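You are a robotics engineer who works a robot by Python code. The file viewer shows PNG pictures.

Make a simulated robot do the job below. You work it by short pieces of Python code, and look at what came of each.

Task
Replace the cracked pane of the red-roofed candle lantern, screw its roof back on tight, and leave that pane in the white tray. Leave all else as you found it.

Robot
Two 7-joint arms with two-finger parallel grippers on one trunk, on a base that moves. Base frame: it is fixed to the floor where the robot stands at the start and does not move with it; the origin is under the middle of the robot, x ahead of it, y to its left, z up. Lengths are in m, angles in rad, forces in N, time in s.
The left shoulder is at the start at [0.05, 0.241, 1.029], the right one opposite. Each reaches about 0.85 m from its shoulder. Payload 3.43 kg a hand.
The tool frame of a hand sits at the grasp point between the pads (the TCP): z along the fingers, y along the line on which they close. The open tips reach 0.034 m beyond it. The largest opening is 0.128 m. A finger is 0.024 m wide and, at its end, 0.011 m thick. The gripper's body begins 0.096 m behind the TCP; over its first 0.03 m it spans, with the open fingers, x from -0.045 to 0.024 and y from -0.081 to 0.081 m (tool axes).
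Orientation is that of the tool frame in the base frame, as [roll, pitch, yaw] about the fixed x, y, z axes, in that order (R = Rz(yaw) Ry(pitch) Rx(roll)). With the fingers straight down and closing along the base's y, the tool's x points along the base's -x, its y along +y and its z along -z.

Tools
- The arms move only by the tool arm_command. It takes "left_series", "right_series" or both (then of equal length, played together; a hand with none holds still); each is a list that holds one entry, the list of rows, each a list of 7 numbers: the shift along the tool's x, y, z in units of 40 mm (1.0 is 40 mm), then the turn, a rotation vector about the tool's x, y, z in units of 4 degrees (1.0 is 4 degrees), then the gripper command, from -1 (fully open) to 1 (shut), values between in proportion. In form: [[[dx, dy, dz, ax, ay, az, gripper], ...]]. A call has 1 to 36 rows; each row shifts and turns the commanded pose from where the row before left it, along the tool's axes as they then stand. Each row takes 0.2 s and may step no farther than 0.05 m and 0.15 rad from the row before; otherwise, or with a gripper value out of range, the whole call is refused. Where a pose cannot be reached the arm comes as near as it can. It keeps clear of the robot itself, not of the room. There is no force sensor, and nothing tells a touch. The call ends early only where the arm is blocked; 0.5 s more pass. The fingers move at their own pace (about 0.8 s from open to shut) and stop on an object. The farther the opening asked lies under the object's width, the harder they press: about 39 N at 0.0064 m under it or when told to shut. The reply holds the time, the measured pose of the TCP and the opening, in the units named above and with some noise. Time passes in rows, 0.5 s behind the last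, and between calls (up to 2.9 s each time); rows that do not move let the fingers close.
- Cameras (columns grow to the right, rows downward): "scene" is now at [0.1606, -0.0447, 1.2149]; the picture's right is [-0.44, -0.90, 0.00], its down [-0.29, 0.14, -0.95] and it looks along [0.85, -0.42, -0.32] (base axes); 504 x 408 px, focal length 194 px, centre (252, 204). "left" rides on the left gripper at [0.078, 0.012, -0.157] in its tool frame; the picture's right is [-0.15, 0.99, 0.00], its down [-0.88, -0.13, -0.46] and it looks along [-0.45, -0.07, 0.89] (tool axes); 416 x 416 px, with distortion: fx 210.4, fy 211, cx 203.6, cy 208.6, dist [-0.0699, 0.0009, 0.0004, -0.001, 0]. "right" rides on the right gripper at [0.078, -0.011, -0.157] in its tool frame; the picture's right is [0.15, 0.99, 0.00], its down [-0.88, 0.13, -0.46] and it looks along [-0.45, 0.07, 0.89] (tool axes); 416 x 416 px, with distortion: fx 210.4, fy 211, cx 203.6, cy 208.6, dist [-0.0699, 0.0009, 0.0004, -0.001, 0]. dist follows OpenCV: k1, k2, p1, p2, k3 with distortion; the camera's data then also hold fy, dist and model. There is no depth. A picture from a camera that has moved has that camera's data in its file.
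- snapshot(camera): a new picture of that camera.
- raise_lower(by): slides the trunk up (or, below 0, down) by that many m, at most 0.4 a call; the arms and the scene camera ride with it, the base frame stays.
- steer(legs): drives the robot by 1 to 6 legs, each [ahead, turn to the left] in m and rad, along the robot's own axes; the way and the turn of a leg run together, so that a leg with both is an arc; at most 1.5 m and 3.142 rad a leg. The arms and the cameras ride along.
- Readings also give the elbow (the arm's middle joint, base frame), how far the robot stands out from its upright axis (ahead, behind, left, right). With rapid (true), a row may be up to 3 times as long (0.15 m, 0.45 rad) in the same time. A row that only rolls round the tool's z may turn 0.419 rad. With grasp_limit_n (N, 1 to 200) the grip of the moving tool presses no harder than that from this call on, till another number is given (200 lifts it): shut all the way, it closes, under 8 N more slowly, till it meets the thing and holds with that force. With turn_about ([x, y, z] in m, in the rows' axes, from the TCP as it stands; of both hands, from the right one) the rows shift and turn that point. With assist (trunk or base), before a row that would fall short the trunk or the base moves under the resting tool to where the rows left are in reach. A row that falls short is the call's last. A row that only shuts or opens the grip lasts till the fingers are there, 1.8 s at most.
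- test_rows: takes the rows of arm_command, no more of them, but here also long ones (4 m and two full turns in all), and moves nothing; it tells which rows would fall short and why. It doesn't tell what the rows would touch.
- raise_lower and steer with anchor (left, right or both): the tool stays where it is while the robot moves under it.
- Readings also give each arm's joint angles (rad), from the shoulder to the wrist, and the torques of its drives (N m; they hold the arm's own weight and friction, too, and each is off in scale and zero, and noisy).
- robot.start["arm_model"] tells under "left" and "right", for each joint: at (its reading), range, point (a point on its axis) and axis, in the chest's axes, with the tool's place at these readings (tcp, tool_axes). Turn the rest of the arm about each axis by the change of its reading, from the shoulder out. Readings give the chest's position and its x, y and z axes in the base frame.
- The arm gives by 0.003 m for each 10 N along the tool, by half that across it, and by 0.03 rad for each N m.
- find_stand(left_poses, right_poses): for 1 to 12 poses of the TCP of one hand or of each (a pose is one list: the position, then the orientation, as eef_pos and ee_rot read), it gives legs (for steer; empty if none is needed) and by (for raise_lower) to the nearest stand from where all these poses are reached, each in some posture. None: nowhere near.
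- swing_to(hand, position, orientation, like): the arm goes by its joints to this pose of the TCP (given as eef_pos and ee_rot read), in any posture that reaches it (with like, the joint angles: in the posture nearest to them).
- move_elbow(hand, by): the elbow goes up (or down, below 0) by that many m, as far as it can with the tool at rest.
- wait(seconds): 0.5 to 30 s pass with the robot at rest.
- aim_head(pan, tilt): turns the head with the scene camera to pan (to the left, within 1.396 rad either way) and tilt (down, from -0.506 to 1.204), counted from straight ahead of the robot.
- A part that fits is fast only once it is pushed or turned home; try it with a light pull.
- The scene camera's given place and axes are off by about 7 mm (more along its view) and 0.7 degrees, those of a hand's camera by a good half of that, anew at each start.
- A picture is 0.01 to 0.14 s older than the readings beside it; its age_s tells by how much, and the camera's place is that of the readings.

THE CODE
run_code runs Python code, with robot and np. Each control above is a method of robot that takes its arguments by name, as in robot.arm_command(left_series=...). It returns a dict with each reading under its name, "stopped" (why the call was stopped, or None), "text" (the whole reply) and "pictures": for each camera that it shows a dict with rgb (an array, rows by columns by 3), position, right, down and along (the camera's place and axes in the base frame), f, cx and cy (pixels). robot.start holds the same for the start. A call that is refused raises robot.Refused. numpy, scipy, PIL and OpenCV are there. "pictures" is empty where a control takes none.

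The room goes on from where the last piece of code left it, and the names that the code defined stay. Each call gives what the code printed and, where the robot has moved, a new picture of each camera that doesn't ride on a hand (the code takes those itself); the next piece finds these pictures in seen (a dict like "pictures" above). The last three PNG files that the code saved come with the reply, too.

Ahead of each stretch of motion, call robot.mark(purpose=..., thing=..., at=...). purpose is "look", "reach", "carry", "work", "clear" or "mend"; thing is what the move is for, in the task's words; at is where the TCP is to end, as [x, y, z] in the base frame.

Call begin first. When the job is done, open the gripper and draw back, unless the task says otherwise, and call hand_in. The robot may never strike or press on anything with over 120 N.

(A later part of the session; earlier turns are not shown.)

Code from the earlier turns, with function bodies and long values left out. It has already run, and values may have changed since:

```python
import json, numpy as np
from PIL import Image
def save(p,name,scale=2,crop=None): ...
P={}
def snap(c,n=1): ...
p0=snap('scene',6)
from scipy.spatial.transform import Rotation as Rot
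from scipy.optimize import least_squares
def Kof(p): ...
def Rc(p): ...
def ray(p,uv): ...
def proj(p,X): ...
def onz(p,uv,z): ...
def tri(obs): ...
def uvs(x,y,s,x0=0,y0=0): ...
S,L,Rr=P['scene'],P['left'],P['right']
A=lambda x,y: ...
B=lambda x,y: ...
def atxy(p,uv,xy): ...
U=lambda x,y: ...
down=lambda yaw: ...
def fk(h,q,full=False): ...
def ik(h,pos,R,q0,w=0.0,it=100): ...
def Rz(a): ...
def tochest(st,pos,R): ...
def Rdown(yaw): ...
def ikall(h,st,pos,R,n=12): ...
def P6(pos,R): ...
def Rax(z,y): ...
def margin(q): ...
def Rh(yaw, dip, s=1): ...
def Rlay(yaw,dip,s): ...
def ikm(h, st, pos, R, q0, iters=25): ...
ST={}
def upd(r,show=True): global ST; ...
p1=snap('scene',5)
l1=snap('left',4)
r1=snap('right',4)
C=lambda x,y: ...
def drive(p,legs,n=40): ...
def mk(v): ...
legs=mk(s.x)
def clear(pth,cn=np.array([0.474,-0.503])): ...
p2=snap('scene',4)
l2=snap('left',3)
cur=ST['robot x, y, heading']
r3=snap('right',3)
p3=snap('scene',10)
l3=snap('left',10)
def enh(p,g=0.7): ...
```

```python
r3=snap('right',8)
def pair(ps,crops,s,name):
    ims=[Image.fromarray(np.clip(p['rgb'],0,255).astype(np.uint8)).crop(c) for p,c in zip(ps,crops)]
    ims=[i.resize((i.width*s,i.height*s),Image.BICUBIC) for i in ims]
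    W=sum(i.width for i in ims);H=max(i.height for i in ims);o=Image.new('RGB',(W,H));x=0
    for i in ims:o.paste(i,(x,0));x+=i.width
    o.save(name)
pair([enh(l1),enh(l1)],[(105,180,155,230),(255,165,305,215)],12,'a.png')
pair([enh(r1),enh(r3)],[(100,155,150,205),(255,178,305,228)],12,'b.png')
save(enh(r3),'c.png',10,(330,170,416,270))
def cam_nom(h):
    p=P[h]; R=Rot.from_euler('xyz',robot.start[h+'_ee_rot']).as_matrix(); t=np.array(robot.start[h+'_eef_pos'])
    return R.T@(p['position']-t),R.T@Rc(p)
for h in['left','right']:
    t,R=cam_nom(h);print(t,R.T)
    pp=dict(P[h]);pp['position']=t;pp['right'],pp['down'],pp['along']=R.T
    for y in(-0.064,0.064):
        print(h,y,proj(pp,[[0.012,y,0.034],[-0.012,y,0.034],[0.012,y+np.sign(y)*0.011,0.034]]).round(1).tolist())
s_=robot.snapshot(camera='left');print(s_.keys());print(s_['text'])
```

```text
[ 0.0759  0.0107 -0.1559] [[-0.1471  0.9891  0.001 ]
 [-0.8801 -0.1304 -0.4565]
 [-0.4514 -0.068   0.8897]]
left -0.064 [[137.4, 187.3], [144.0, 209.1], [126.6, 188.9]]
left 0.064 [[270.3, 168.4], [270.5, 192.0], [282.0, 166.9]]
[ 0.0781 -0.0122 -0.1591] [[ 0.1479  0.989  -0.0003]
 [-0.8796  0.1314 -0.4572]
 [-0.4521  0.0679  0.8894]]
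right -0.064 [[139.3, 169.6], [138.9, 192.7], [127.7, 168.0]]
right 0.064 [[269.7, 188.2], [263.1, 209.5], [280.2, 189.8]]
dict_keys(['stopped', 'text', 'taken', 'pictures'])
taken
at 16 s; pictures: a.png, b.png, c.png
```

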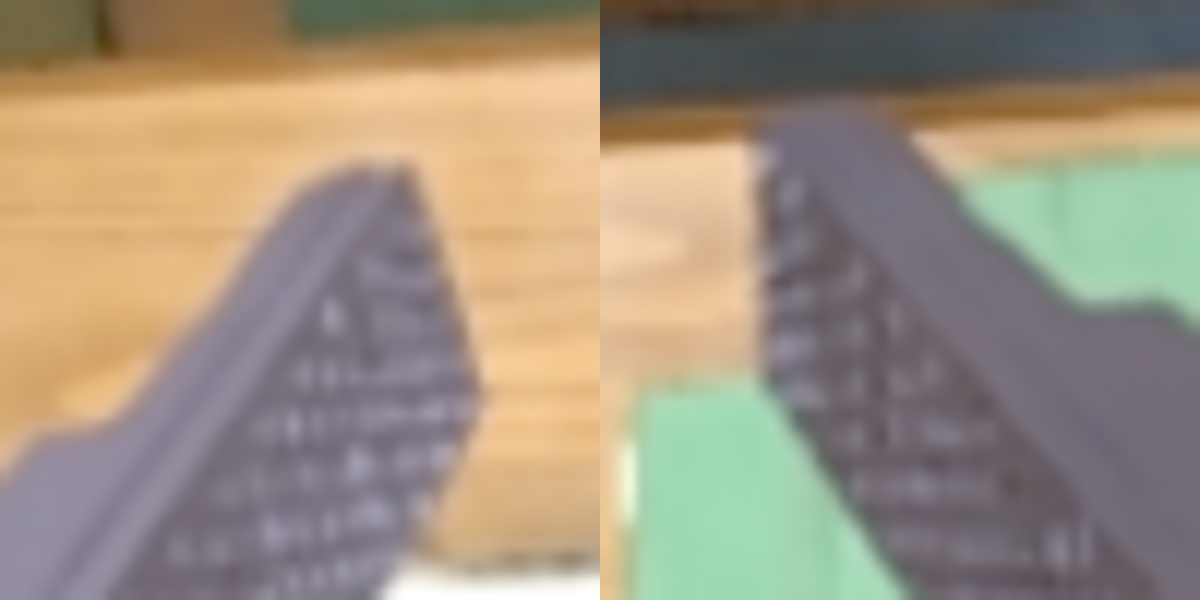

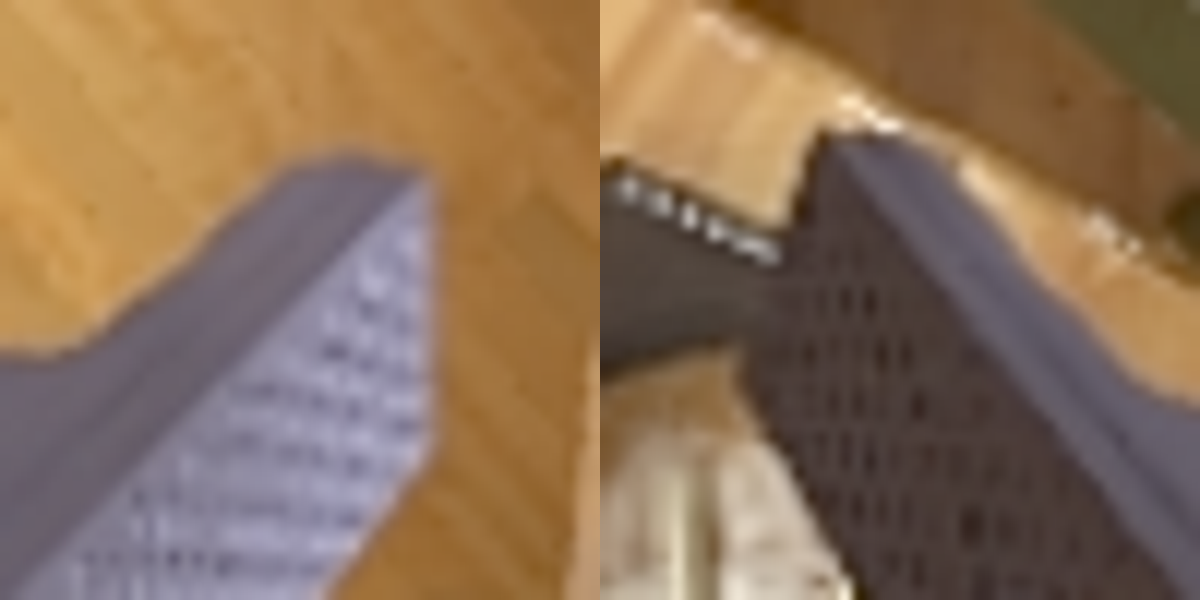

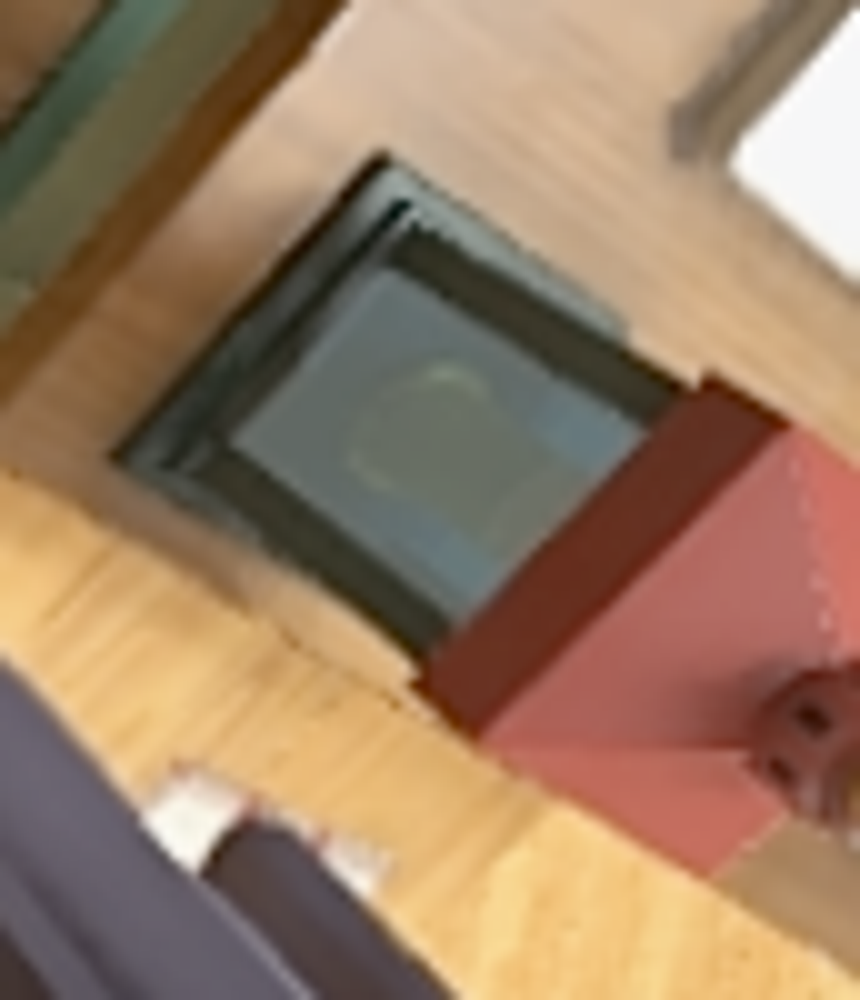

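```python
print([robot.snapshot(camera='left')['pictures']['left']['position'] for i in range(3)])
for nm,p in dict(S=S,p1=p1,p2=p2,p3=p3).items(): p['cam']='scene'
for p in (L,l1,l2,l3): p['cam']='left'
for p in (Rr,r1,r3): p['cam']='right'
NOM={'left':(np.array([0.078,0.012,-0.157]),cam_nom('left')[1]),'right':(np.array([0.078,-0.011,-0.157]),cam_nom('right')[1])}
CAL={c:np.zeros(6) for c in('scene','left','right')}
def cor(p,cal=None):
    d=(cal or CAL)[p['cam']]; R=Rc(p); q=dict(p)
    q['position']=np.array(p['position'])+R@d[:3]
    q['right'],q['down'],q['along']=(R@Rot.from_rotvec(d[3:]).as_matrix()).T
    return q
def toolcam(h):
    pp=dict(P[h]);pp['position']=NOM[h][0];pp['right'],pp['down'],pp['along']=NOM[h][1].T;pp['cam']=h;return pp
D=lambda x,y: uvs(x,y,10,230,162); E=lambda x,y: uvs(x,y,9,280,105); F=lambda x,y: uvs(x,y,10,330,170); G=lambda x,y: uvs(x,y,8,125,145)
# lantern model: cx,cy,yaw, roof half, eave z, skirt bottom z, base half, base top z, table z
def lp(v,n):
    cx,cy,yw,rh,ze,zs,bh,zb,ztb=v[:9]
    sx={'m':-1,'p':1}[n[1]];sy={'m':-1,'p':1}[n[2]]
    h,z={'e':(rh,ze),'s':(rh,zs),'b':(bh,zb),'t':(bh,ztb)}[n[0]]
    return np.array([cx,cy,z])+Rz(yw)@np.array([sx*h,sy*h,0])
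LO=[(S,'emp',A(350,343)),(S,'emm',A(600,322)),(S,'epp',A(260,298)),(p1,'emp',C(350,368)),(p1,'emm',C(588,328)),(p1,'epp',C(272,275)),
(S,'smp',A(350,413)),(S,'smm',A(594,388)),(p1,'smp',C(353,428)),(p1,'smm',C(584,380)),(S,'tmp',A(338,737)),(S,'tmm',A(610,695)),(p1,'tmp',C(348,712)),(p1,'tmm',C(600,648)),
(p3,'emp',D(130,313)),(p3,'emm',D(366,612)),(p3,'epm',D(810,450)),(p3,'smm',D(362,702)),(p3,'spm',D(787,535)),(p3,'bmp',D(118,738)),(p3,'tmm',D(322,1092)),(p3,'tpm',D(732,912)),
(l3,'emm',E(562,210)),(l3,'emp',E(1004,338)),(l3,'epm',E(355,714)),(l3,'epp',E(765,803)),(l3,'smm',E(495,198)),(l3,'spm',E(298,677)),(l3,'tmm',E(210,115)),(l3,'tpm',E(63,546)),
(r3,'emm',F(792,427)),(r3,'smm',F(708,370)),(r3,'spm',F(413,687)),(r3,'epm',F(480,742)),(r3,'epp',F(712,882)),(r3,'tmm',F(380,150)),(r3,'tpm',F(108,458))]
FP={'corner':[(S,U(861,662)),(L,U(64,556)),(Rr,U(329,532)),(p1,U(839,800)),(l1,U(178,478))],
'standn':[(S,B(415,835)),(L,U(582,587)),(p1,U(400,906)),(l1,U(563,501)),(p3,G(135,455))],
'standr':[(S,B(697,618)),(L,U(518,642)),(p1,U(464,831)),(l1,U(517,545)),(p3,G(283,500))],
'spfar':[(S,B(195,120)),(p1,U(343,723)),(l1,U(611,637)),(p3,G(255,87))],
'spnear':[(S,B(430,178)),(p1,U(404,751)),(l1,U(553,588)),(p3,G(97,180))],
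'crack':[(S,A(479,505)),(p1,C(476,491)),(p3,D(280,685))],
'hearth':[(S,U(886,768)),(Rr,U(152,476)),(p1,U(873,818)),(l1,U(165,526)),(p2,U(640,653)),(l2,uvs(617,328,2)),(l3,U(312,262)),(r3,uvs(352,198,2))],
'dcorner':[(p1,C(905,560)),(p2,U(438,530)),(p3,U(1003,985)),(l3,U(443,372)),(r3,uvs(502,344,2))],
'wcorner':[(p3,D(888,1018)),(l3,U(672,415)),(r3,uvs(655,426,2))],
'board':[(S,U(478,615)),(p1,U(492,740)),(l1,U(489,627)),(p3,G(598,475))]}
TIP=[('left',[1,-1],(138.9,192.9)),('left',[-1,-1],(145.1,213.3)),('left',[1,1],(266.9,174.5)),('left',[-1,1],(267.9,196)),
('right',[1,-1],(135.9,168.9)),('right',[-1,-1],(135.9,192.5)),('right',[1,1],(272.7,188.2))]
names=list(FP)
def unpack(x): return dict(scene=x[:6],left=x[6:12],right=x[12:18]),x[18:27],x[27],x[28:].reshape(-1,3)
def res(x):
    cal,v,tw,X=unpack(x); out=[];cc={}
    def cp(p):
        if id(p) not in cc: cc[id(p)]=cor(p,cal)
        return cc[id(p)]
    for p,n,uv in LO: out+=list((proj(cp(p),lp(v,n))[0]-uv)/0.5)
    for n,Xi in zip(names,X):
        for p,uv in FP[n]: out+=list((proj(cp(p),Xi)[0]-uv)/0.7)
    for h,(sx,sy),uv in TIP: out+=list((proj(cor(toolcam(h),cal),[sx*tw,sy*0.064,0.034])[0]-uv)/1.0)
    out+=list(x[:18]/np.array([.007,.007,.01,.012,.012,.012]+[.004,.004,.007,.007,.007,.007]*2))
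    return np.array(out)
x0=np.r_[np.zeros(18),0.89,-0.4,-0.06,0.06,1.055,1.03,0.065,0.88,0.872,0.0115,np.array([tri(FP[n])[0] for n in names]).ravel()]
s=least_squares(res,x0,loss='soft_l1',x_scale=0.01)
CAL,LV,tw,X=unpack(s.x);print(CAL,LV,tw);print(dict(zip(names,X.round(4).tolist())));print(np.sqrt(np.mean(s.fun**2)),s.fun.round(1))
```

```text
[array([ 0.8235, -0.7449,  1.4881]), array([ 0.8235, -0.7449,  1.4881]), array([ 0.8235, -0.7449,  1.4881])]
{'scene': array([0.0046, 0.0068, 0.0114, 0.0151, 0.0007, 0.0017]), 'left': array([ 0.0015, -0.0022, -0.0056,  0.0021, -0.0076,  0.0013]), 'right': array([-0.001 , -0.0003,  0.0078, -0.0019, -0.0009,  0.0032])} [ 0.8906 -0.4083 -0.0656  0.0606  1.0575  1.028   0.0686  0.8829  0.8798] 0.011575402501772348
{'corner': [0.473, -0.4934, 0.8732], 'standn': [0.5718, 0.003, 0.8858], 'standr': [0.6272, -0.0656, 0.8855], 'spfar': [0.6758, 0.033, 1.0372], 'spnear': [0.6042, -0.0225, 1.0381], 'crack': [0.8387, -0.4113, 0.9754], 'hearth': [0.8781, -1.26, 0.0089], 'dcorner': [0.9733, -0.8246, 0.7473], 'wcorner': [0.9658, -0.5339, 0.8784], 'board': [0.7579, -0.123, 0.8841]}
0.5793562190242852 [-1.1  0.2  0.1  0.2 -0.1 -0.1  0.5  0.1  0.1 -0.4 -0.2 -0.1 -0.8 -0.2
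  1.  -0.2  0.  -0.3  0.7  0.4  0.6  0.8  0.6 -0.2 -0.1  0.5  0.1  0.4
  1.2 -1.  -0.2 -0.4 -0.1 -0.5 -0.6 -0.2 -0.1  0.4  0.3 -0.   0.4  0.5
  0.  -0.9  0.1  0.9 -0.3 -0.3 -0.7  0.1  0.4 -0.4 -0.8  0.3  0.1 -0.5
  0.8 -0.4  0.3 -0.3  0.  -1.1  0.7  0.6 -0.2 -0.1 -0.5  0.4 -0.6 -0.3
 -0.1  0.1  0.5  0.5  0.   1.1 -0.1  0.5  0.5 -0.1 -0.3 -0.  -1.7  0.2
  0.3 -0.1 -0.2  0.9 -0.5  0.2  0.2 -1.4  0.1  0.1 -0.4  0.3 -0.6  0.8
 -0.5 -0.  -0.5 -0.9  0.2 -0.   0.2  0.4  0.  -0.3  0.5  0.5 -0.6  0.4
  0.6  0.6 -0.1 -0.1  0.8  1.6 -0.9  0.2  0.2  0.3  0.1 -0.   0.  -0.3
 -1.5 -0.2  0.   0.1  0.3 -0.4  0.6 -0.5  0.  -0.1 -0.3  1.1  0.1 -0.7
  0.1  0.1  0.9  0.6 -0.3 -2.8 -0.3 -0.4 -0.3 -0.2 -0.7 -0.3 -0.   1.7
  0.3  0.9  0.6  0.1  0.1 -0.2 -0.2 -0.9  0.5 -0.4 -0.1  0.9  0.3 -0.3
  0.3 -0.6  0.2 -0.1 -0.3  0.2 -0.1  0.1 -0.1 -0.1  0.1 -0.1  0.7  1.
  1.1  1.3  0.1  0.1  0.4 -0.5 -0.8  0.3 -1.1  0.2 -0.2 -0.1  1.1 -0.3
 -0.1  0.5]
at 16 s; pictures: none, as the robot has not moved
```

```python
from PIL import ImageDraw
def LW(x,y,z): return np.array([LV[0],LV[1],0])+Rz(LV[2])@np.array([x,y,z])
def ring(r,z,c=(0,0),n=40): return np.array([LW(c[0]+r*np.cos(a),c[1]+r*np.sin(a),z) for a in np.linspace(0,2*np.pi,n)])
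def sq(h,z): return np.array([LW(a*h,b*h,z) for a,b in[(-1,-1),(1,-1),(1,1),(-1,1),(-1,-1)]])
def dens(L_,n=8):
    L_=np.array(L_);return np.vstack([np.linspace(a,b,n) for a,b in zip(L_[:-1],L_[1:])]) if len(L_)>1 else L_
def over(p,lines,crop,s,name=None,g=0.75,col=(0,255,255)):
    im=Image.fromarray(np.clip(enh(p,g)['rgb'],0,255).astype(np.uint8)).crop(crop); im=im.resize((int(im.width*s),int(im.height*s)),Image.BICUBIC)
    d=ImageDraw.Draw(im); q=cor(p)
    for L_ in lines:
        uv=(proj(q,dens(L_))-np.array(crop[:2])+.5)*s-.5
        if len(uv)==1: d.ellipse([uv[0,0]-3,uv[0,1]-3,uv[0,0]+3,uv[0,1]+3],outline=col)
        else: d.line([tuple(u) for u in uv],fill=col,width=1)
    if name: im.save(name)
    return im
def cat(ims,name):
    W=sum(i.width for i in ims);H=max(i.height for i in ims);o=Image.new('RGB',(W,H));x=0
    for i in ims:o.paste(i,(x,0));x+=i.width
    o.save(name)
lines=[ring(0.0215,1.088),ring(0.0215,1.106),ring(0.015,1.112),ring(0.015,1.128),[LW(0,0,1.136)],sq(0.0606,1.0575)]+[[LW(a*0.054,b*0.054,0.892),LW(a*0.054,b*0.054,1.028)] for a,b in[(-1,-1),(1,-1),(-1,1)]]+[sq(LV[6],0.886)]
over(p3,lines,(230,162,325,275),10,'a.png');over(l3,lines,(280,105,400,205),9,'b.png');over(p0|{'cam':'scene'},lines,(225,150,285,235),12,'c.png')
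```

```text
at 16 s; pictures: a.png, b.png, c.png
```

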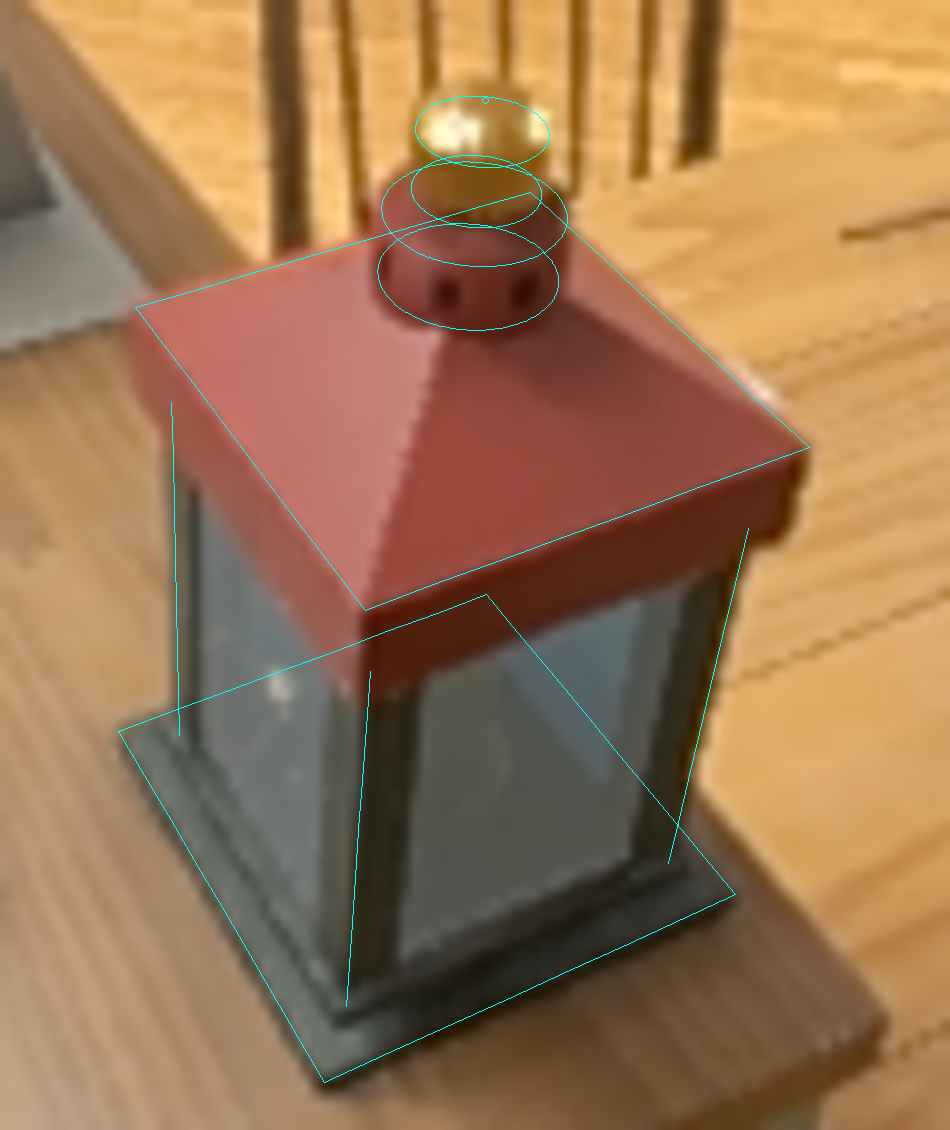

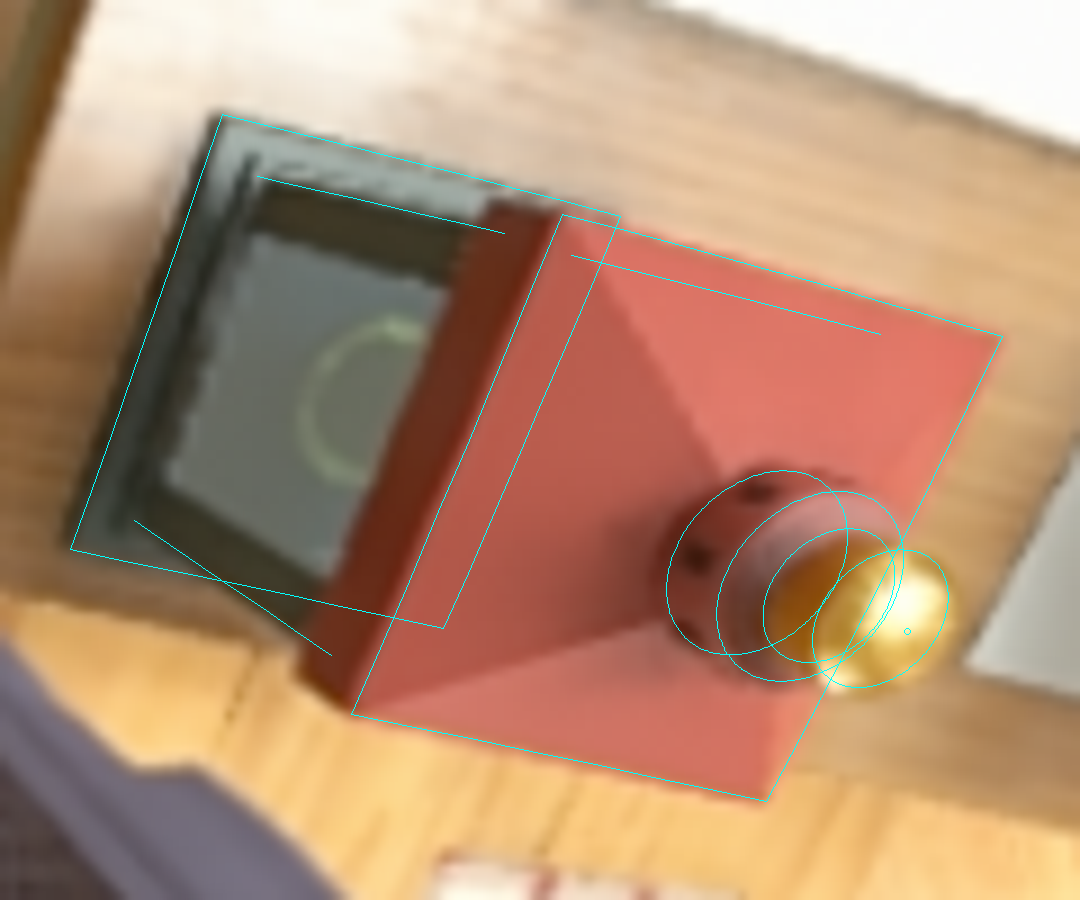

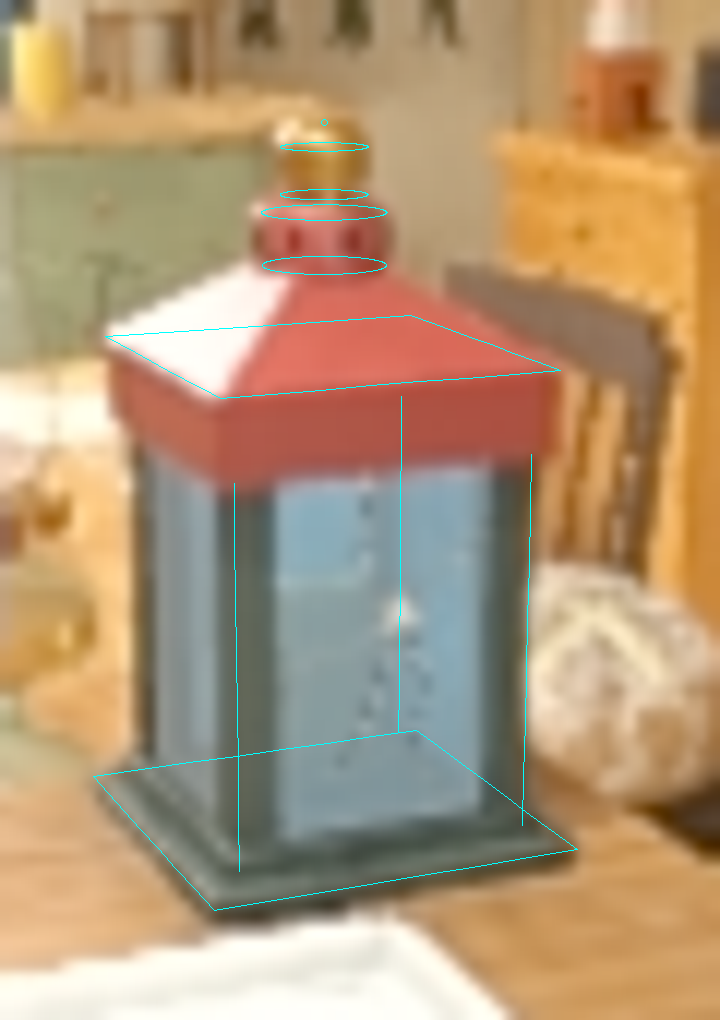

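```python
from scipy.spatial.transform import Slerp
def orth(M):
    U_,_,Vt=np.linalg.svd(M);return U_@Vt
NOM={'left':(np.array([0.078,0.0116,-0.157]),orth(np.array([[-0.1475,0.989,0],[-0.8799,-0.1312,-0.4568],[-0.4518,-0.0674,0.8896]]).T)),
     'right':(np.array([0.078,-0.0114,-0.157]),orth(np.array([[0.1475,0.989,0],[-0.8799,0.1312,-0.4568],[-0.4518,0.0674,0.8896]]).T))}
def tcp_of(p):
    t,R=NOM[p['cam']]; Rt=Rc(p)@R.T; return np.array(p['position'])-Rt@t,Rt
for p in (L,l1,l2,l3,Rr,r1,r3):
    t,R=tcp_of(p);print(p['cam'],t,Rot.from_matrix(R).as_euler('xyz'))
def snap(c,n=1):
    ps=[robot.snapshot(camera=c)['pictures'][c] for i in range(n)]
    p=dict(ps[-1]); p['rgb']=np.mean([q['rgb'].astype(float) for q in ps],0); p['cam']=c
    if c!='scene': p['gap']=ST.get(c+'_finger_gap')
    return p
def pose(h): return tcp_of(snap(h))
def gcmd(w): return float(np.clip(1-2*w/0.128,-1,1))
def mkrows(start,poses,grips):
    p,R=start;rows=[]
    for (p2,R2),g in zip(poses,grips):
        rows.append([*map(float,R.T@(p2-p)/0.04),*map(float,Rot.from_matrix(R.T@R2).as_rotvec()/np.radians(4)),float(g)]);p,R=p2,R2
    return rows
def ease(n,k=0.2):
    t=(np.arange(n)+.5)/n; v=np.minimum(1,np.minimum(t,1-t)/k+0.15); return np.cumsum(v)/v.sum()
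def seg(a,b,n,e=True):
    rv=Rot.from_matrix(a[1].T@b[1]).as_rotvec()
    return [(a[0]+s*(b[0]-a[0]),a[1]@Rot.from_rotvec(s*rv).as_matrix()) for s in (ease(n) if e else np.arange(1,n+1)/n)]
def chk(rows):
    a=np.array(rows);return len(a),round(np.linalg.norm(a[:,:3],axis=1).max()*.04,4),round(np.linalg.norm(a[:,3:6],axis=1).max()*np.radians(4),3)
def stand(): 
    c=ST['chest position'];return (c[0],c[1],ST['robot x, y, heading'][2],c[2])
def simpath(h,poses,q=None,every=3):
    q=np.array(ST[h+'_joint angles'] if q is None else q)
    for i,(p,R) in enumerate(poses):
        q,e=ik(h,*tochest(stand(),p,R),q)
        if i%every==0 or i==len(poses)-1:
            el=Rz(stand()[2])@fk(h,q,True)[2][3]+np.array(ST['chest position']); print(i,np.round(q,2),round(e,4),el.round(2))
    return q
CMD={h:pose(h) for h in('left','right')}
Rhold=Rh(np.pi/2+LV[2],-np.radians(10))
holdp=LW(0,-0.050,0.985)
prehold=(holdp-Rhold[:,2]*0.075,Rhold)
N=34
pr=seg(CMD['right'],prehold,N)
yaw0=0.27;yawA=-3.30
pl=[(CMD['left'][0]+s*(LW(0,0,1.205)-CMD['left'][0]),Rdown(yaw0+u*(yawA-yaw0))) for s,u in zip(ease(N),ease(N,0.1))]
rl=mkrows(CMD['left'],pl,[gcmd(0.06)]*N);rr=mkrows(CMD['right'],pr,[-1]*N)
print(chk(rl),chk(rr))
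simpath('left',pl);simpath('right',pr)
t=robot.test_rows(left_series=[rl],right_series=[rr]);print(t)
```

```text
left [ 0.3721 -0.0323  1.1307] [-3.1413 -0.0014 -3.1406]
left [ 0.3727 -0.0322  1.3309] [-3.1416 -0.0018 -3.1407]
left [ 0.1435 -0.9036  1.3312] [ 3.14   -0.0009  1.6629]
left [ 0.9016 -0.7353  1.331 ] [ 3.1408 -0.0012 -2.8723]
right [ 0.2781 -0.3409  1.1803] [ 3.1408 -0.0006 -3.1406]
right [ 0.278  -0.3412  1.3797] [ 3.1408 -0.0016  3.1411]
right [ 0.8925 -1.0568  1.3802] [ 3.1413 -0.0006 -2.8719]
(34, np.float64(0.012), np.float64(0.113)) (34, np.float64(0.0229), np.float64(0.082))
0 [ 2.27  0.01 -1.38  1.11  2.16 -2.01  1.27] 0.0 [ 0.75 -0.51  1.43]
3 [ 2.24  0.07 -1.37  1.17  2.14 -2.01  1.  ] 0.0 [ 0.75 -0.49  1.42]
6 [ 2.19  0.16 -1.35  1.28  2.12 -2.01  0.66] 0.0 [ 0.75 -0.46  1.41]
9 [ 2.15  0.27 -1.35  1.37  2.1  -2.01  0.3 ] 0.0 [ 0.74 -0.43  1.4 ]
12 [ 2.12  0.36 -1.35  1.45  2.08 -2.01 -0.07] 0.0 [ 0.74 -0.4   1.39]
15 [ 2.09  0.46 -1.36  1.51  2.05 -2.01 -0.46] 0.0 [ 0.72 -0.38  1.37]
18 [ 2.06  0.55 -1.37  1.56  2.02 -2.01 -0.86] 0.0 [ 0.71 -0.35  1.36]
21 [ 2.04  0.64 -1.38  1.59  1.99 -2.01 -1.27] 0.0 [ 0.7  -0.33  1.35]
24 [ 2.01  0.72 -1.4   1.61  1.95 -2.01 -1.69] 0.0 [ 0.68 -0.32  1.34]
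27 [ 1.99  0.8  -1.41  1.61  1.91 -2.01 -2.11] 0.0 [ 0.67 -0.3   1.32]
30 [ 1.96  0.85 -1.41  1.6   1.87 -2.01 -2.53] 0.0 [ 0.65 -0.29  1.31]
33 [ 1.95  0.88 -1.41  1.6   1.85 -2.01 -2.77] 0.0 [ 0.65 -0.29  1.31]
0 [ 0.15  2.46  0.47  1.57 -0.55  2.   -2.73] 0.0 [ 0.68 -1.21  1.47]
3 [ 0.11  2.46  0.45  1.62 -0.45  1.93 -2.62] 0.0 [ 0.69 -1.21  1.47]
6 [ 0.03  2.46  0.42  1.71 -0.3   1.76 -2.46] 0.0 [ 0.71 -1.2   1.47]
9 [-0.07  2.45  0.39  1.82 -0.15  1.55 -2.34] 0.0 [ 0.73 -1.2   1.47]
12 [-0.21  2.44  0.39  1.92 -0.02  1.3  -2.28] 0.0 [ 0.76 -1.19  1.46]
15 [-0.39  2.42  0.43  2.02  0.12  1.04 -2.29] 0.0 [ 0.8  -1.19  1.44]
18 [-0.66  2.4   0.54  2.08  0.28  0.78 -2.38] 0.0 [ 0.85 -1.18  1.4 ]
21 [-1.05  2.38  0.75  2.09  0.48  0.54 -2.57] 0.0 [ 0.9  -1.16  1.33]
24 [-1.15  2.57  0.68  2.03  1.07  0.61 -3.  ] 0.0294 [ 0.93 -1.11  1.32]
27 [-1.15  2.57  0.67  2.06  1.26  0.61 -3.  ] 0.1084 [ 0.93 -1.11  1.32]
30 [-1.15  2.57  0.66  2.08  1.42  0.63 -3.  ] 0.1731 [ 0.93 -1.11  1.32]
33 [-1.15  2.57  0.66  2.09  1.49  0.64 -3.  ] 0.2025 [ 0.93 -1.11  1.32]
{'stopped': None, 'text': 'right hand would fall short: row 24, 25, 26, 27, 28, 29, 30, 31, 32, 33, 34 (row 24: joint 1, 7 at its end (1 is at the shoulder); short by 0.004 m and 0.017 rad; another posture of the arm reaches the last pose; with assist the robot looks for a place from which the rows are in reach)', 'right hand would fall short': 'row 24, 25, 26, 27, 28, 29, 30, 31, 32, 33, 34 (row 24: joint 1, 7 at its end (1 is at the shoulder); short by 0.004 m and 0.017 rad; another posture of the arm reaches the last pose; with assist the robot looks for a place from which the rows are in reach)', 'pictures': {}}
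at 16 s; pictures: scene
```

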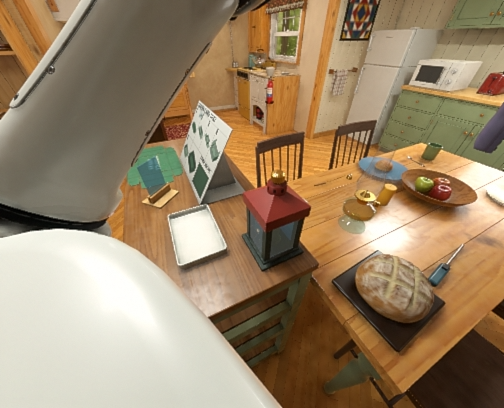

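```python
def manifold(h,pos,R,n=60,st=None):
    st=st or stand(); qs=ikall(h,st,pos,R,n); out=[]
    for q in qs:
        el=Rz(st[2])@fk(h,q,True)[2][3]+np.array([st[0],st[1],st[3]]); out.append((q,el))
    return out
q0=np.array(ST['right_joint angles'])
ms=manifold('right',*prehold)
def world(h,q):
    st=stand();p,R,pts,_=fk(h,q,True);o=np.array([st[0],st[1],st[3]]);W=Rz(st[2]);return W@p+o,W@R,pts@W.T+o
for q,el in sorted(ms,key=lambda m:np.linalg.norm(m[0]-q0))[:16]:
    path=np.array([world('right',q0+s*(q-q0))[0] for s in np.linspace(0,1,21)])
    a,b=path[0],path[-1];u=(b-a)/np.linalg.norm(b-a);dv=(path-a)-np.outer((path-a)@u,u)
    print(np.round(q,2),el.round(2),round(np.linalg.norm(q-q0),2),'marg',round(margin(q).min(),2),'dev',np.linalg.norm(dv,axis=1).max().round(2),path[10].round(2),path[17].round(2))
```

```text
[ 0.26  0.18 -0.91  1.61 -0.91  0.36 -1.88] [ 0.74 -1.04  0.93] 3.27 marg 0.58 dev 0.3 [ 1.07 -1.01  1.04] [ 0.98 -0.68  0.92]
[ 0.22  0.16 -0.86  1.61 -1.    0.39 -1.82] [ 0.73 -1.03  0.93] 3.28 marg 0.56 dev 0.31 [ 1.07 -1.01  1.03] [ 0.98 -0.68  0.91]
[ 0.18  0.11 -0.8   1.61 -1.13  0.44 -1.75] [ 0.72 -1.02  0.93] 3.29 marg 0.52 dev 0.32 [ 1.06 -1.02  1.02] [ 0.97 -0.68  0.9 ]
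[ 0.47  0.3  -1.19  1.61  0.06  0.25 -2.65] [ 0.8  -1.06  0.96] 3.32 marg 0.35 dev 0.25 [ 1.07 -0.99  1.13] [ 1.01 -0.68  0.98]
[ 0.53  0.32 -1.27  1.61  0.36  0.26 -2.9 ] [ 0.82 -1.06  0.97] 3.42 marg 0.1 dev 0.24 [ 1.07 -0.98  1.16] [ 1.02 -0.69  0.99]
[ 0.54  0.32 -1.29  1.61  0.43  0.27 -2.96] [ 0.82 -1.06  0.97] 3.45 marg 0.05 dev 0.24 [ 1.07 -0.98  1.17] [ 1.03 -0.69  1.  ]
[ 0.55  0.32 -1.3   1.61  0.45  0.27 -2.97] [ 0.82 -1.06  0.97] 3.46 marg 0.03 dev 0.24 [ 1.07 -0.98  1.17] [ 1.03 -0.69  1.  ]
[ 0.55  0.33 -1.31  1.61  0.47  0.27 -2.99] [ 0.82 -1.06  0.98] 3.47 marg 0.01 dev 0.24 [ 1.07 -0.98  1.17] [ 1.03 -0.69  1.  ]
[ 0.56  0.33 -1.31  1.61  0.48  0.27 -3.  ] [ 0.82 -1.06  0.98] 3.47 marg 0.0 dev 0.24 [ 1.07 -0.98  1.18] [ 1.03 -0.69  1.  ]
[ 0.56  0.33 -1.31  1.61  0.48  0.27 -3.  ] [ 0.82 -1.06  0.98] 3.47 marg 0.0 dev 0.24 [ 1.07 -0.98  1.18] [ 1.03 -0.69  1.  ]
[ 0.56  0.33 -1.31  1.61  0.49  0.27 -3.  ] [ 0.82 -1.06  0.98] 3.47 marg 0.0 dev 0.24 [ 1.07 -0.98  1.18] [ 1.03 -0.69  1.  ]
[ 0.56  0.33 -1.31  1.61  0.49  0.27 -3.  ] [ 0.82 -1.06  0.98] 3.47 marg 0.0 dev 0.24 [ 1.07 -0.98  1.18] [ 1.03 -0.69  1.  ]
[-0.11 -0.4  -0.23  1.61 -1.79  1.05 -1.65] [ 0.6  -0.9   0.94] 3.51 marg 0.0 dev 0.34 [ 1.02 -1.03  0.96] [ 0.92 -0.68  0.87]
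[-0.11 -0.4  -0.23  1.61 -1.79  1.05 -1.65] [ 0.6  -0.9   0.94] 3.51 marg 0.0 dev 0.34 [ 1.02 -1.03  0.96] [ 0.92 -0.68  0.87]
[-0.11 -0.4  -0.23  1.61 -1.79  1.05 -1.65] [ 0.6  -0.9   0.94] 3.51 marg 0.0 dev 0.34 [ 1.02 -1.03  0.96] [ 0.92 -0.68  0.87]
[-0.11 -0.4  -0.23  1.61 -1.79  1.05 -1.65] [ 0.6  -0.9   0.94] 3.51 marg 0.0 dev 0.34 [ 1.02 -1.03  0.96] [ 0.92 -0.68  0.87]
at 16 s; pictures: none, as the robot has not moved
```

```python
for mid in [(np.array([0.89,-0.66,1.09]),Rh(np.pi/2+LV[2],np.radians(10))),(np.array([0.92,-0.68,1.10]),Rh(np.pi/2-0.15,np.radians(20))),(np.array([0.89,-0.62,1.05]),Rh(np.pi/2+LV[2],np.radians(5)))]:
    print(mid[0])
    ms=manifold('right',*mid,n=50)
    last=None
    for q,el in sorted(ms,key=lambda m:np.linalg.norm(m[0]-q0))[:12]:
        if last is not None and np.linalg.norm(q-last)<0.15: continue
        last=q
        path=np.array([world('right',q0+s*(q-q0))[0] for s in np.linspace(0,1,21)])
        a,b=path[0],path[-1];u=(b-a)/np.linalg.norm(b-a);dv=(path-a)-np.outer((path-a)@u,u)
        print(np.round(q,2),el.round(2),round(np.linalg.norm(q-q0),2),'marg',round(margin(q).min(),2),'dev',np.linalg.norm(dv,axis=1).max().round(2),path[10].round(2),path[17].round(2),path[:,2].min().round(3))
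```

```text
[ 0.89 -0.66  1.09]
[ 1.13  0.89 -1.49  2.32  0.38 -0.25 -2.31] [ 0.89 -1.19  1.14] 3.74 marg 0.19 dev 0.14 [ 1.02 -0.94  1.26] [ 0.99 -0.73  1.16] 1.09
[ 0.79  0.83 -1.12  2.32  0.87 -0.4  -2.93] [ 0.86 -1.19  1.08] 3.75 marg 0.07 dev 0.17 [ 1.02 -0.93  1.31] [ 1.02 -0.75  1.17] 1.09
[-1.15  2.53  0.71  2.32 -1.04 -0.6  -0.53] [ 0.93 -1.12  1.32] 3.78 marg 0.0 dev 0.16 [ 1.04 -0.82  1.14] [ 0.95 -0.68  1.07] 1.071
[ 1.24  0.89 -1.61  2.32  0.12 -0.23 -2.02] [ 0.9  -1.19  1.16] 3.82 marg 0.19 dev 0.14 [ 1.02 -0.94  1.24] [ 0.98 -0.73  1.15] 1.09
[ 0.92 -0.68  1.1 ]
[-1.15  2.34  0.92  2.34 -0.28 -0.29 -1.19] [ 0.91 -1.17  1.31] 3.21 marg 0.0 dev 0.06 [ 0.97 -0.79  1.18] [ 0.93 -0.69  1.12] 1.1
[-1.09  2.37  0.85  2.34 -0.43 -0.31 -1.02] [ 0.91 -1.16  1.32] 3.28 marg 0.06 dev 0.08 [ 0.98 -0.81  1.18] [ 0.94 -0.7   1.11] 1.1
[-0.88  2.57  0.6   2.34 -0.85 -0.47 -0.46] [ 0.9  -1.12  1.39] 3.63 marg 0.0 dev 0.13 [ 1.03 -0.84  1.18] [ 0.97 -0.71  1.1 ] 1.096
[ 0.32  0.18 -0.32  2.34 -2.19  1.39 -0.28] [ 0.77 -1.04  0.94] 3.94 marg 0.17 dev 0.28 [ 1.   -1.06  1.05] [ 0.96 -0.79  1.01] 0.988
[ 0.39  0.36 -0.42  2.34 -2.15  1.22 -0.16] [ 0.8  -1.09  0.96] 3.96 marg 0.17 dev 0.28 [ 1.01 -1.06  1.06] [ 0.98 -0.79  1.02] 0.999
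[ 0.28  0.03 -0.24  2.34 -2.24  1.51 -0.37] [ 0.75 -1.    0.93] 3.96 marg 0.17 dev 0.29 [ 0.99 -1.06  1.04] [ 0.95 -0.78  1.01] 0.981
[ 0.72  0.75 -0.83  2.34  1.02 -0.8  -3.  ] [ 0.86 -1.17  1.06] 4.0 marg 0.01 dev 0.21 [ 1.05 -0.94  1.37] [ 1.07 -0.77  1.18] 1.1
[ 0.89 -0.62  1.05]
[ 0.91  0.72 -1.43  2.15 -0.02 -0.18 -2.12] [ 0.88 -1.15  1.08] 3.61 marg 0.36 dev 0.18 [ 1.04 -0.95  1.19] [ 0.99 -0.71  1.09] 1.05
[ 0.67  0.67 -1.17  2.15  0.72 -0.25 -2.98] [ 0.85 -1.15  1.03] 3.65 marg 0.02 dev 0.19 [ 1.04 -0.94  1.27] [ 1.03 -0.73  1.11] 1.05
[ 0.98  0.73 -1.51  2.15 -0.28 -0.19 -1.83] [ 0.89 -1.15  1.09] 3.7 marg 0.36 dev 0.19 [ 1.05 -0.96  1.17] [ 0.99 -0.71  1.08] 1.05
[-0.02 -0.11 -0.3   2.16 -2.12  1.17 -0.87] [ 0.65 -0.98  0.92] 3.77 marg 0.29 dev 0.32 [ 0.99 -1.03  0.98] [ 0.91 -0.73  0.94] 0.912
[ 0.15  0.26 -0.56  2.16 -2.04  0.79 -0.62] [ 0.72 -1.07  0.93] 3.79 marg 0.36 dev 0.32 [ 1.03 -1.04  1.01] [ 0.95 -0.74  0.95] 0.927
[-0.08 -0.35 -0.18  2.16 -2.2   1.38 -1.02] [ 0.61 -0.92  0.94] 3.84 marg 0.05 dev 0.32 [ 0.97 -1.03  0.97] [ 0.9  -0.72  0.94] 0.904
at 16 s; pictures: none, as the robot has not moved
```

```python
GR={'left':-1.0,'right':-1.0}
LOG=[]
def run(left=None,right=None,gl=None,gr=None,start='cmd',show=True,**kw):
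    a={}
    for h,ps,g in(('left',left,gl),('right',right,gr)):
        if ps is None: continue
        g=GR[h] if g is None else g
        g=[g]*len(ps) if np.isscalar(g) else g
        a[h+'_series']=[mkrows(CMD[h] if start=='cmd' else pose(h),ps,g)]
    r=robot.arm_command(**a,**kw); upd(r,False)
    for h,ps,g in(('left',left,gl),('right',right,gr)):
        if ps is None: continue
        CMD[h]=ps[-1];GR[h]=a[h+'_series'][0][-1][6]
    if show: rep()
    return r
def rep():
    r=ST
    std=('time_s','left_','right_','trunk','robot x','stands','chest','head')
    extra=[l for l in r['text'].split('\n') if not l.startswith(std)]
    print('t',r['time_s'],'stopped',r['stopped'],extra,'base',r['robot x, y, heading'],r['chest position'])
    for h in('left','right'):
        p,R=pose(h); LOG.append((h,p,R,np.array(r[h+'_eef_pos']),np.array(r[h+'_ee_rot'])))
        print(' ',h,p,'err mm',((p-CMD[h][0])*1e3).round(1),'rot mrad',(Rot.from_matrix(R@CMD[h][1].T).as_rotvec()*1e3).round(0),'gap',r[h+'_finger_gap'],'q',r[h+'_joint angles'],'tau',r[h+'_joint torques'])
robot.mark(purpose="reach",thing="finial nut on the lantern's roof",at=LW(0,0,1.148).tolist())
run(left=pl,gl=gcmd(0.06))
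l4=snap('left',8);p4=snap('scene',6)
over(l4,lines,(110,110,310,290),5,'a.png')
robot.mark(purpose="reach",thing="lantern body, to hold it",at=holdp.tolist())
mid=(np.array([0.885,-0.62,1.05]),Rh(np.pi/2+LV[2],np.radians(5)))
r=upd(robot.swing_to(hand='right',position=mid[0].tolist(),orientation=Rot.from_matrix(mid[1]).as_euler('xyz').tolist(),like=[0.91,0.72,-1.43,2.15,-0.02,-0.18,-2.12]),False)
CMD['right']=mid;rep()
r4=snap('right',8)
over(r4,lines,(80,0,330,290),4,'b.png')
```

```text
t 23.4 stopped None ["left joints allow a turn about the tool's z of: [0.175, -5.934]"] base [0.5327, -0.8024, 0.268] [0.536, -0.8026, 1.2272]
  left [ 0.8905 -0.4088  1.2051] err mm [-0.1 -0.5  0.1] rot mrad [-2. -4.  2.] gap 0.0596 q [2.145, 0.88, -1.679, 1.6, 1.953, -1.887, -2.806] tau [12.05, -2.15, 5.89, -2.17, 0.01, 0.03, -0.04]
  right [ 0.8926 -1.0568  1.3801] err mm [ 0.  0. -0.] rot mrad [0. 0. 0.] gap 0.1281 q [0.154, 2.454, 0.471, 1.56, -0.572, 2.014, -2.751] tau [3.95, 5.82, 3.19, -4.24, -0.02, 0.01, -0.02]
Traceback (most recent call last):
  File "code20", line 30, in <module>
    r=upd(robot.swing_to(hand='right',position=mid[0].tolist(),orientation=Rot.from_matrix(mid[1]).as_euler('xyz').tolist(),like=[0.91,0.72,-1.43,2.15,-0.02,-0.18,-2.12]),False)
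          ~~~~~~~~~~~~~~^^^^^^^^^^^^^^^^^^^^^^^^^^^^^^^^^^^^^^^^^^^^^^^^^^^^^^^^^^^^^^^^^^^^^^^^^^^^^^^^^^^^^^^^^^^^^^^^^^^^^^^^^^^^^^^^^^^^^^^^^^^^^^^^^^^^^^^^^^^^^^^^^^
Refused: it found no way there; nothing moved
at 23 s; pictures: scene, a.png
```

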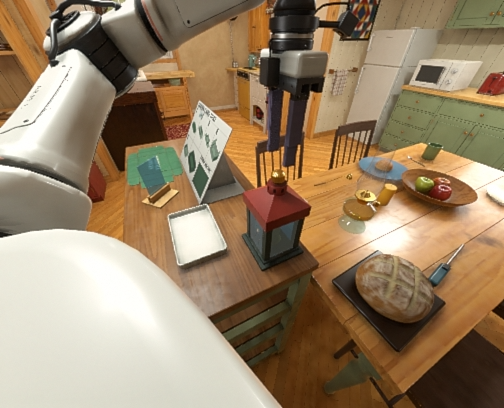

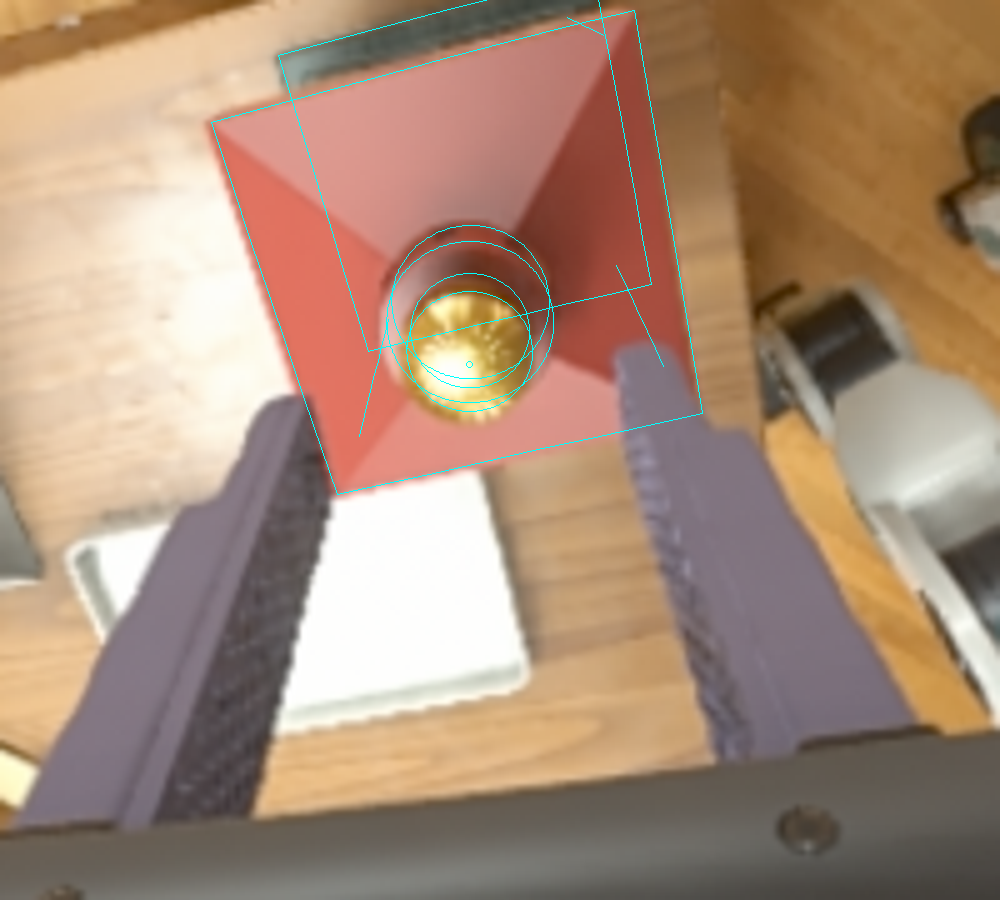

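```python
cands=[((np.array([0.885,-0.645,1.075]),Rh(np.pi/2+LV[2],np.radians(8))),[1.08,0.83,-1.49,2.26,0.25,-0.22,-2.25]),
((np.array([0.89,-0.66,1.09]),Rh(np.pi/2+LV[2],np.radians(10))),[1.2,0.89,-1.57,2.32,0.2,-0.24,-2.1])]
for mid,like in cands:
    try:
        r=upd(robot.swing_to(hand='right',position=mid[0].tolist(),orientation=Rot.from_matrix(mid[1]).as_euler('xyz').tolist(),like=like),False)
        CMD['right']=mid;rep()
        r4=snap('right',8)
        over(r4,lines,(80,0,330,290),4,'b.png');break
    except robot.Refused as e: print('refused',e)
```

```text
t 27.3 stopped None [] base [0.5327, -0.8024, 0.268] [0.5359, -0.8027, 1.227]
  left [ 0.8908 -0.4087  1.2051] err mm [ 0.2 -0.4  0.1] rot mrad [-1. -5.  3.] gap 0.0596 q [2.143, 0.88, -1.677, 1.599, 1.951, -1.888, -2.806] tau [11.77, -2.37, 5.95, -1.76, 0.09, 0.07, 0.04]
  right [ 0.885  -0.645   1.0757] err mm [-0.   0.   0.7] rot mrad [5. 1. 3.] gap 0.1281 q [1.051, 0.831, -1.484, 2.279, 0.147, -0.237, -2.164] tau [9.4, 1.2, 5.48, 2.94, -0.13, 0.52, 0.02]
at 27 s; pictures: scene, b.png
```

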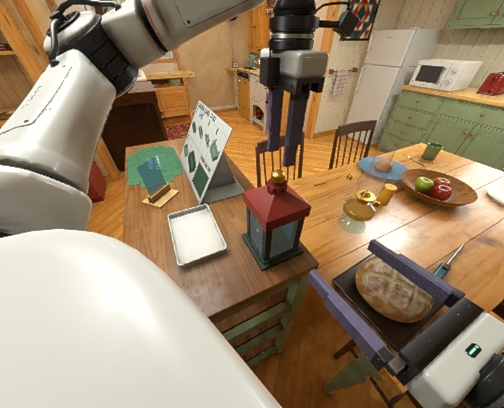

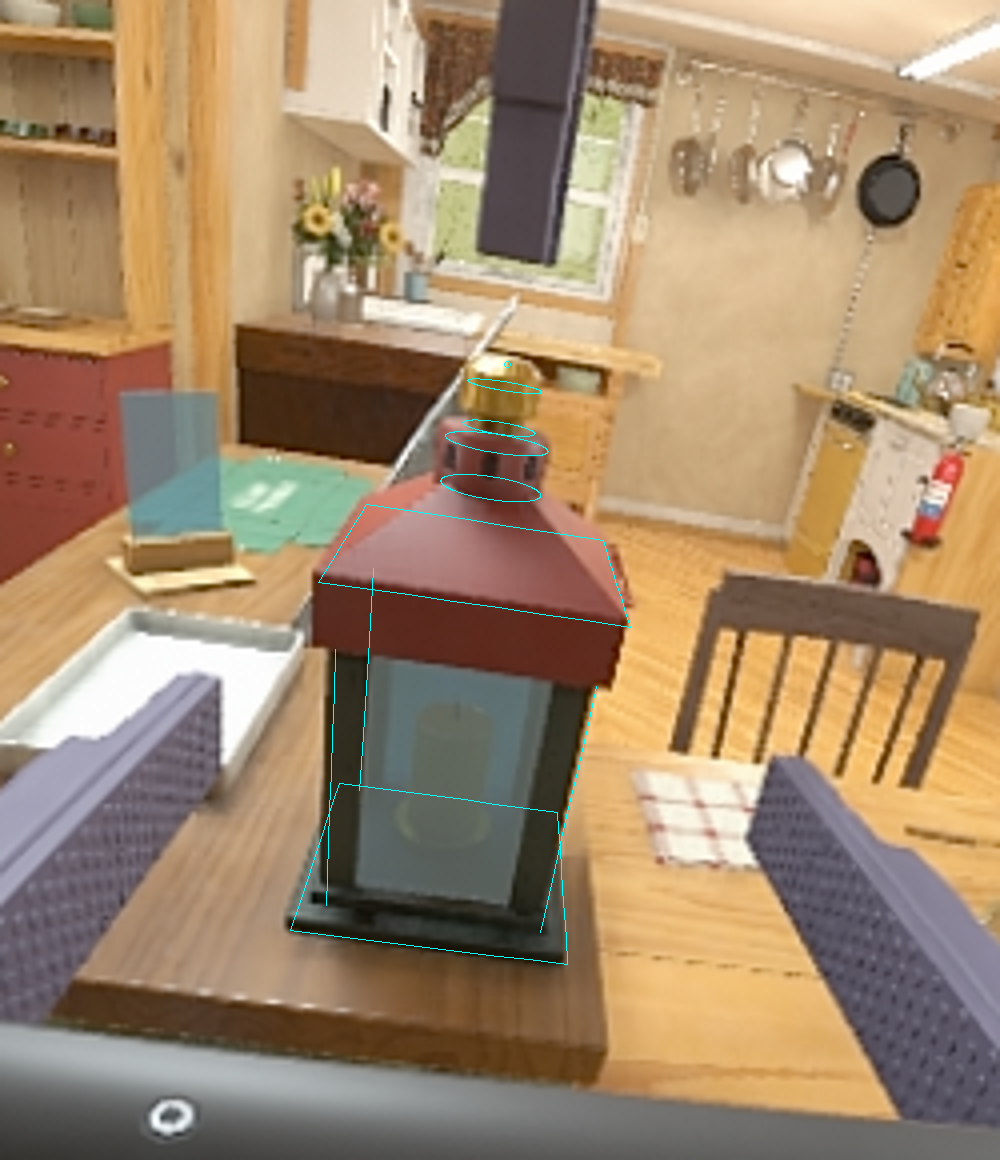

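```python
r4=snap('right',12);l4=snap('left',12)
save(enh(r4),'a.png',10,(150,80,250,185));save(enh(r4,0.6),'b.png',10,(140,160,250,255));save(enh(l4),'c.png',9,(145,105,260,220))
```

```text
at 27 s; pictures: a.png, b.png, c.png
```

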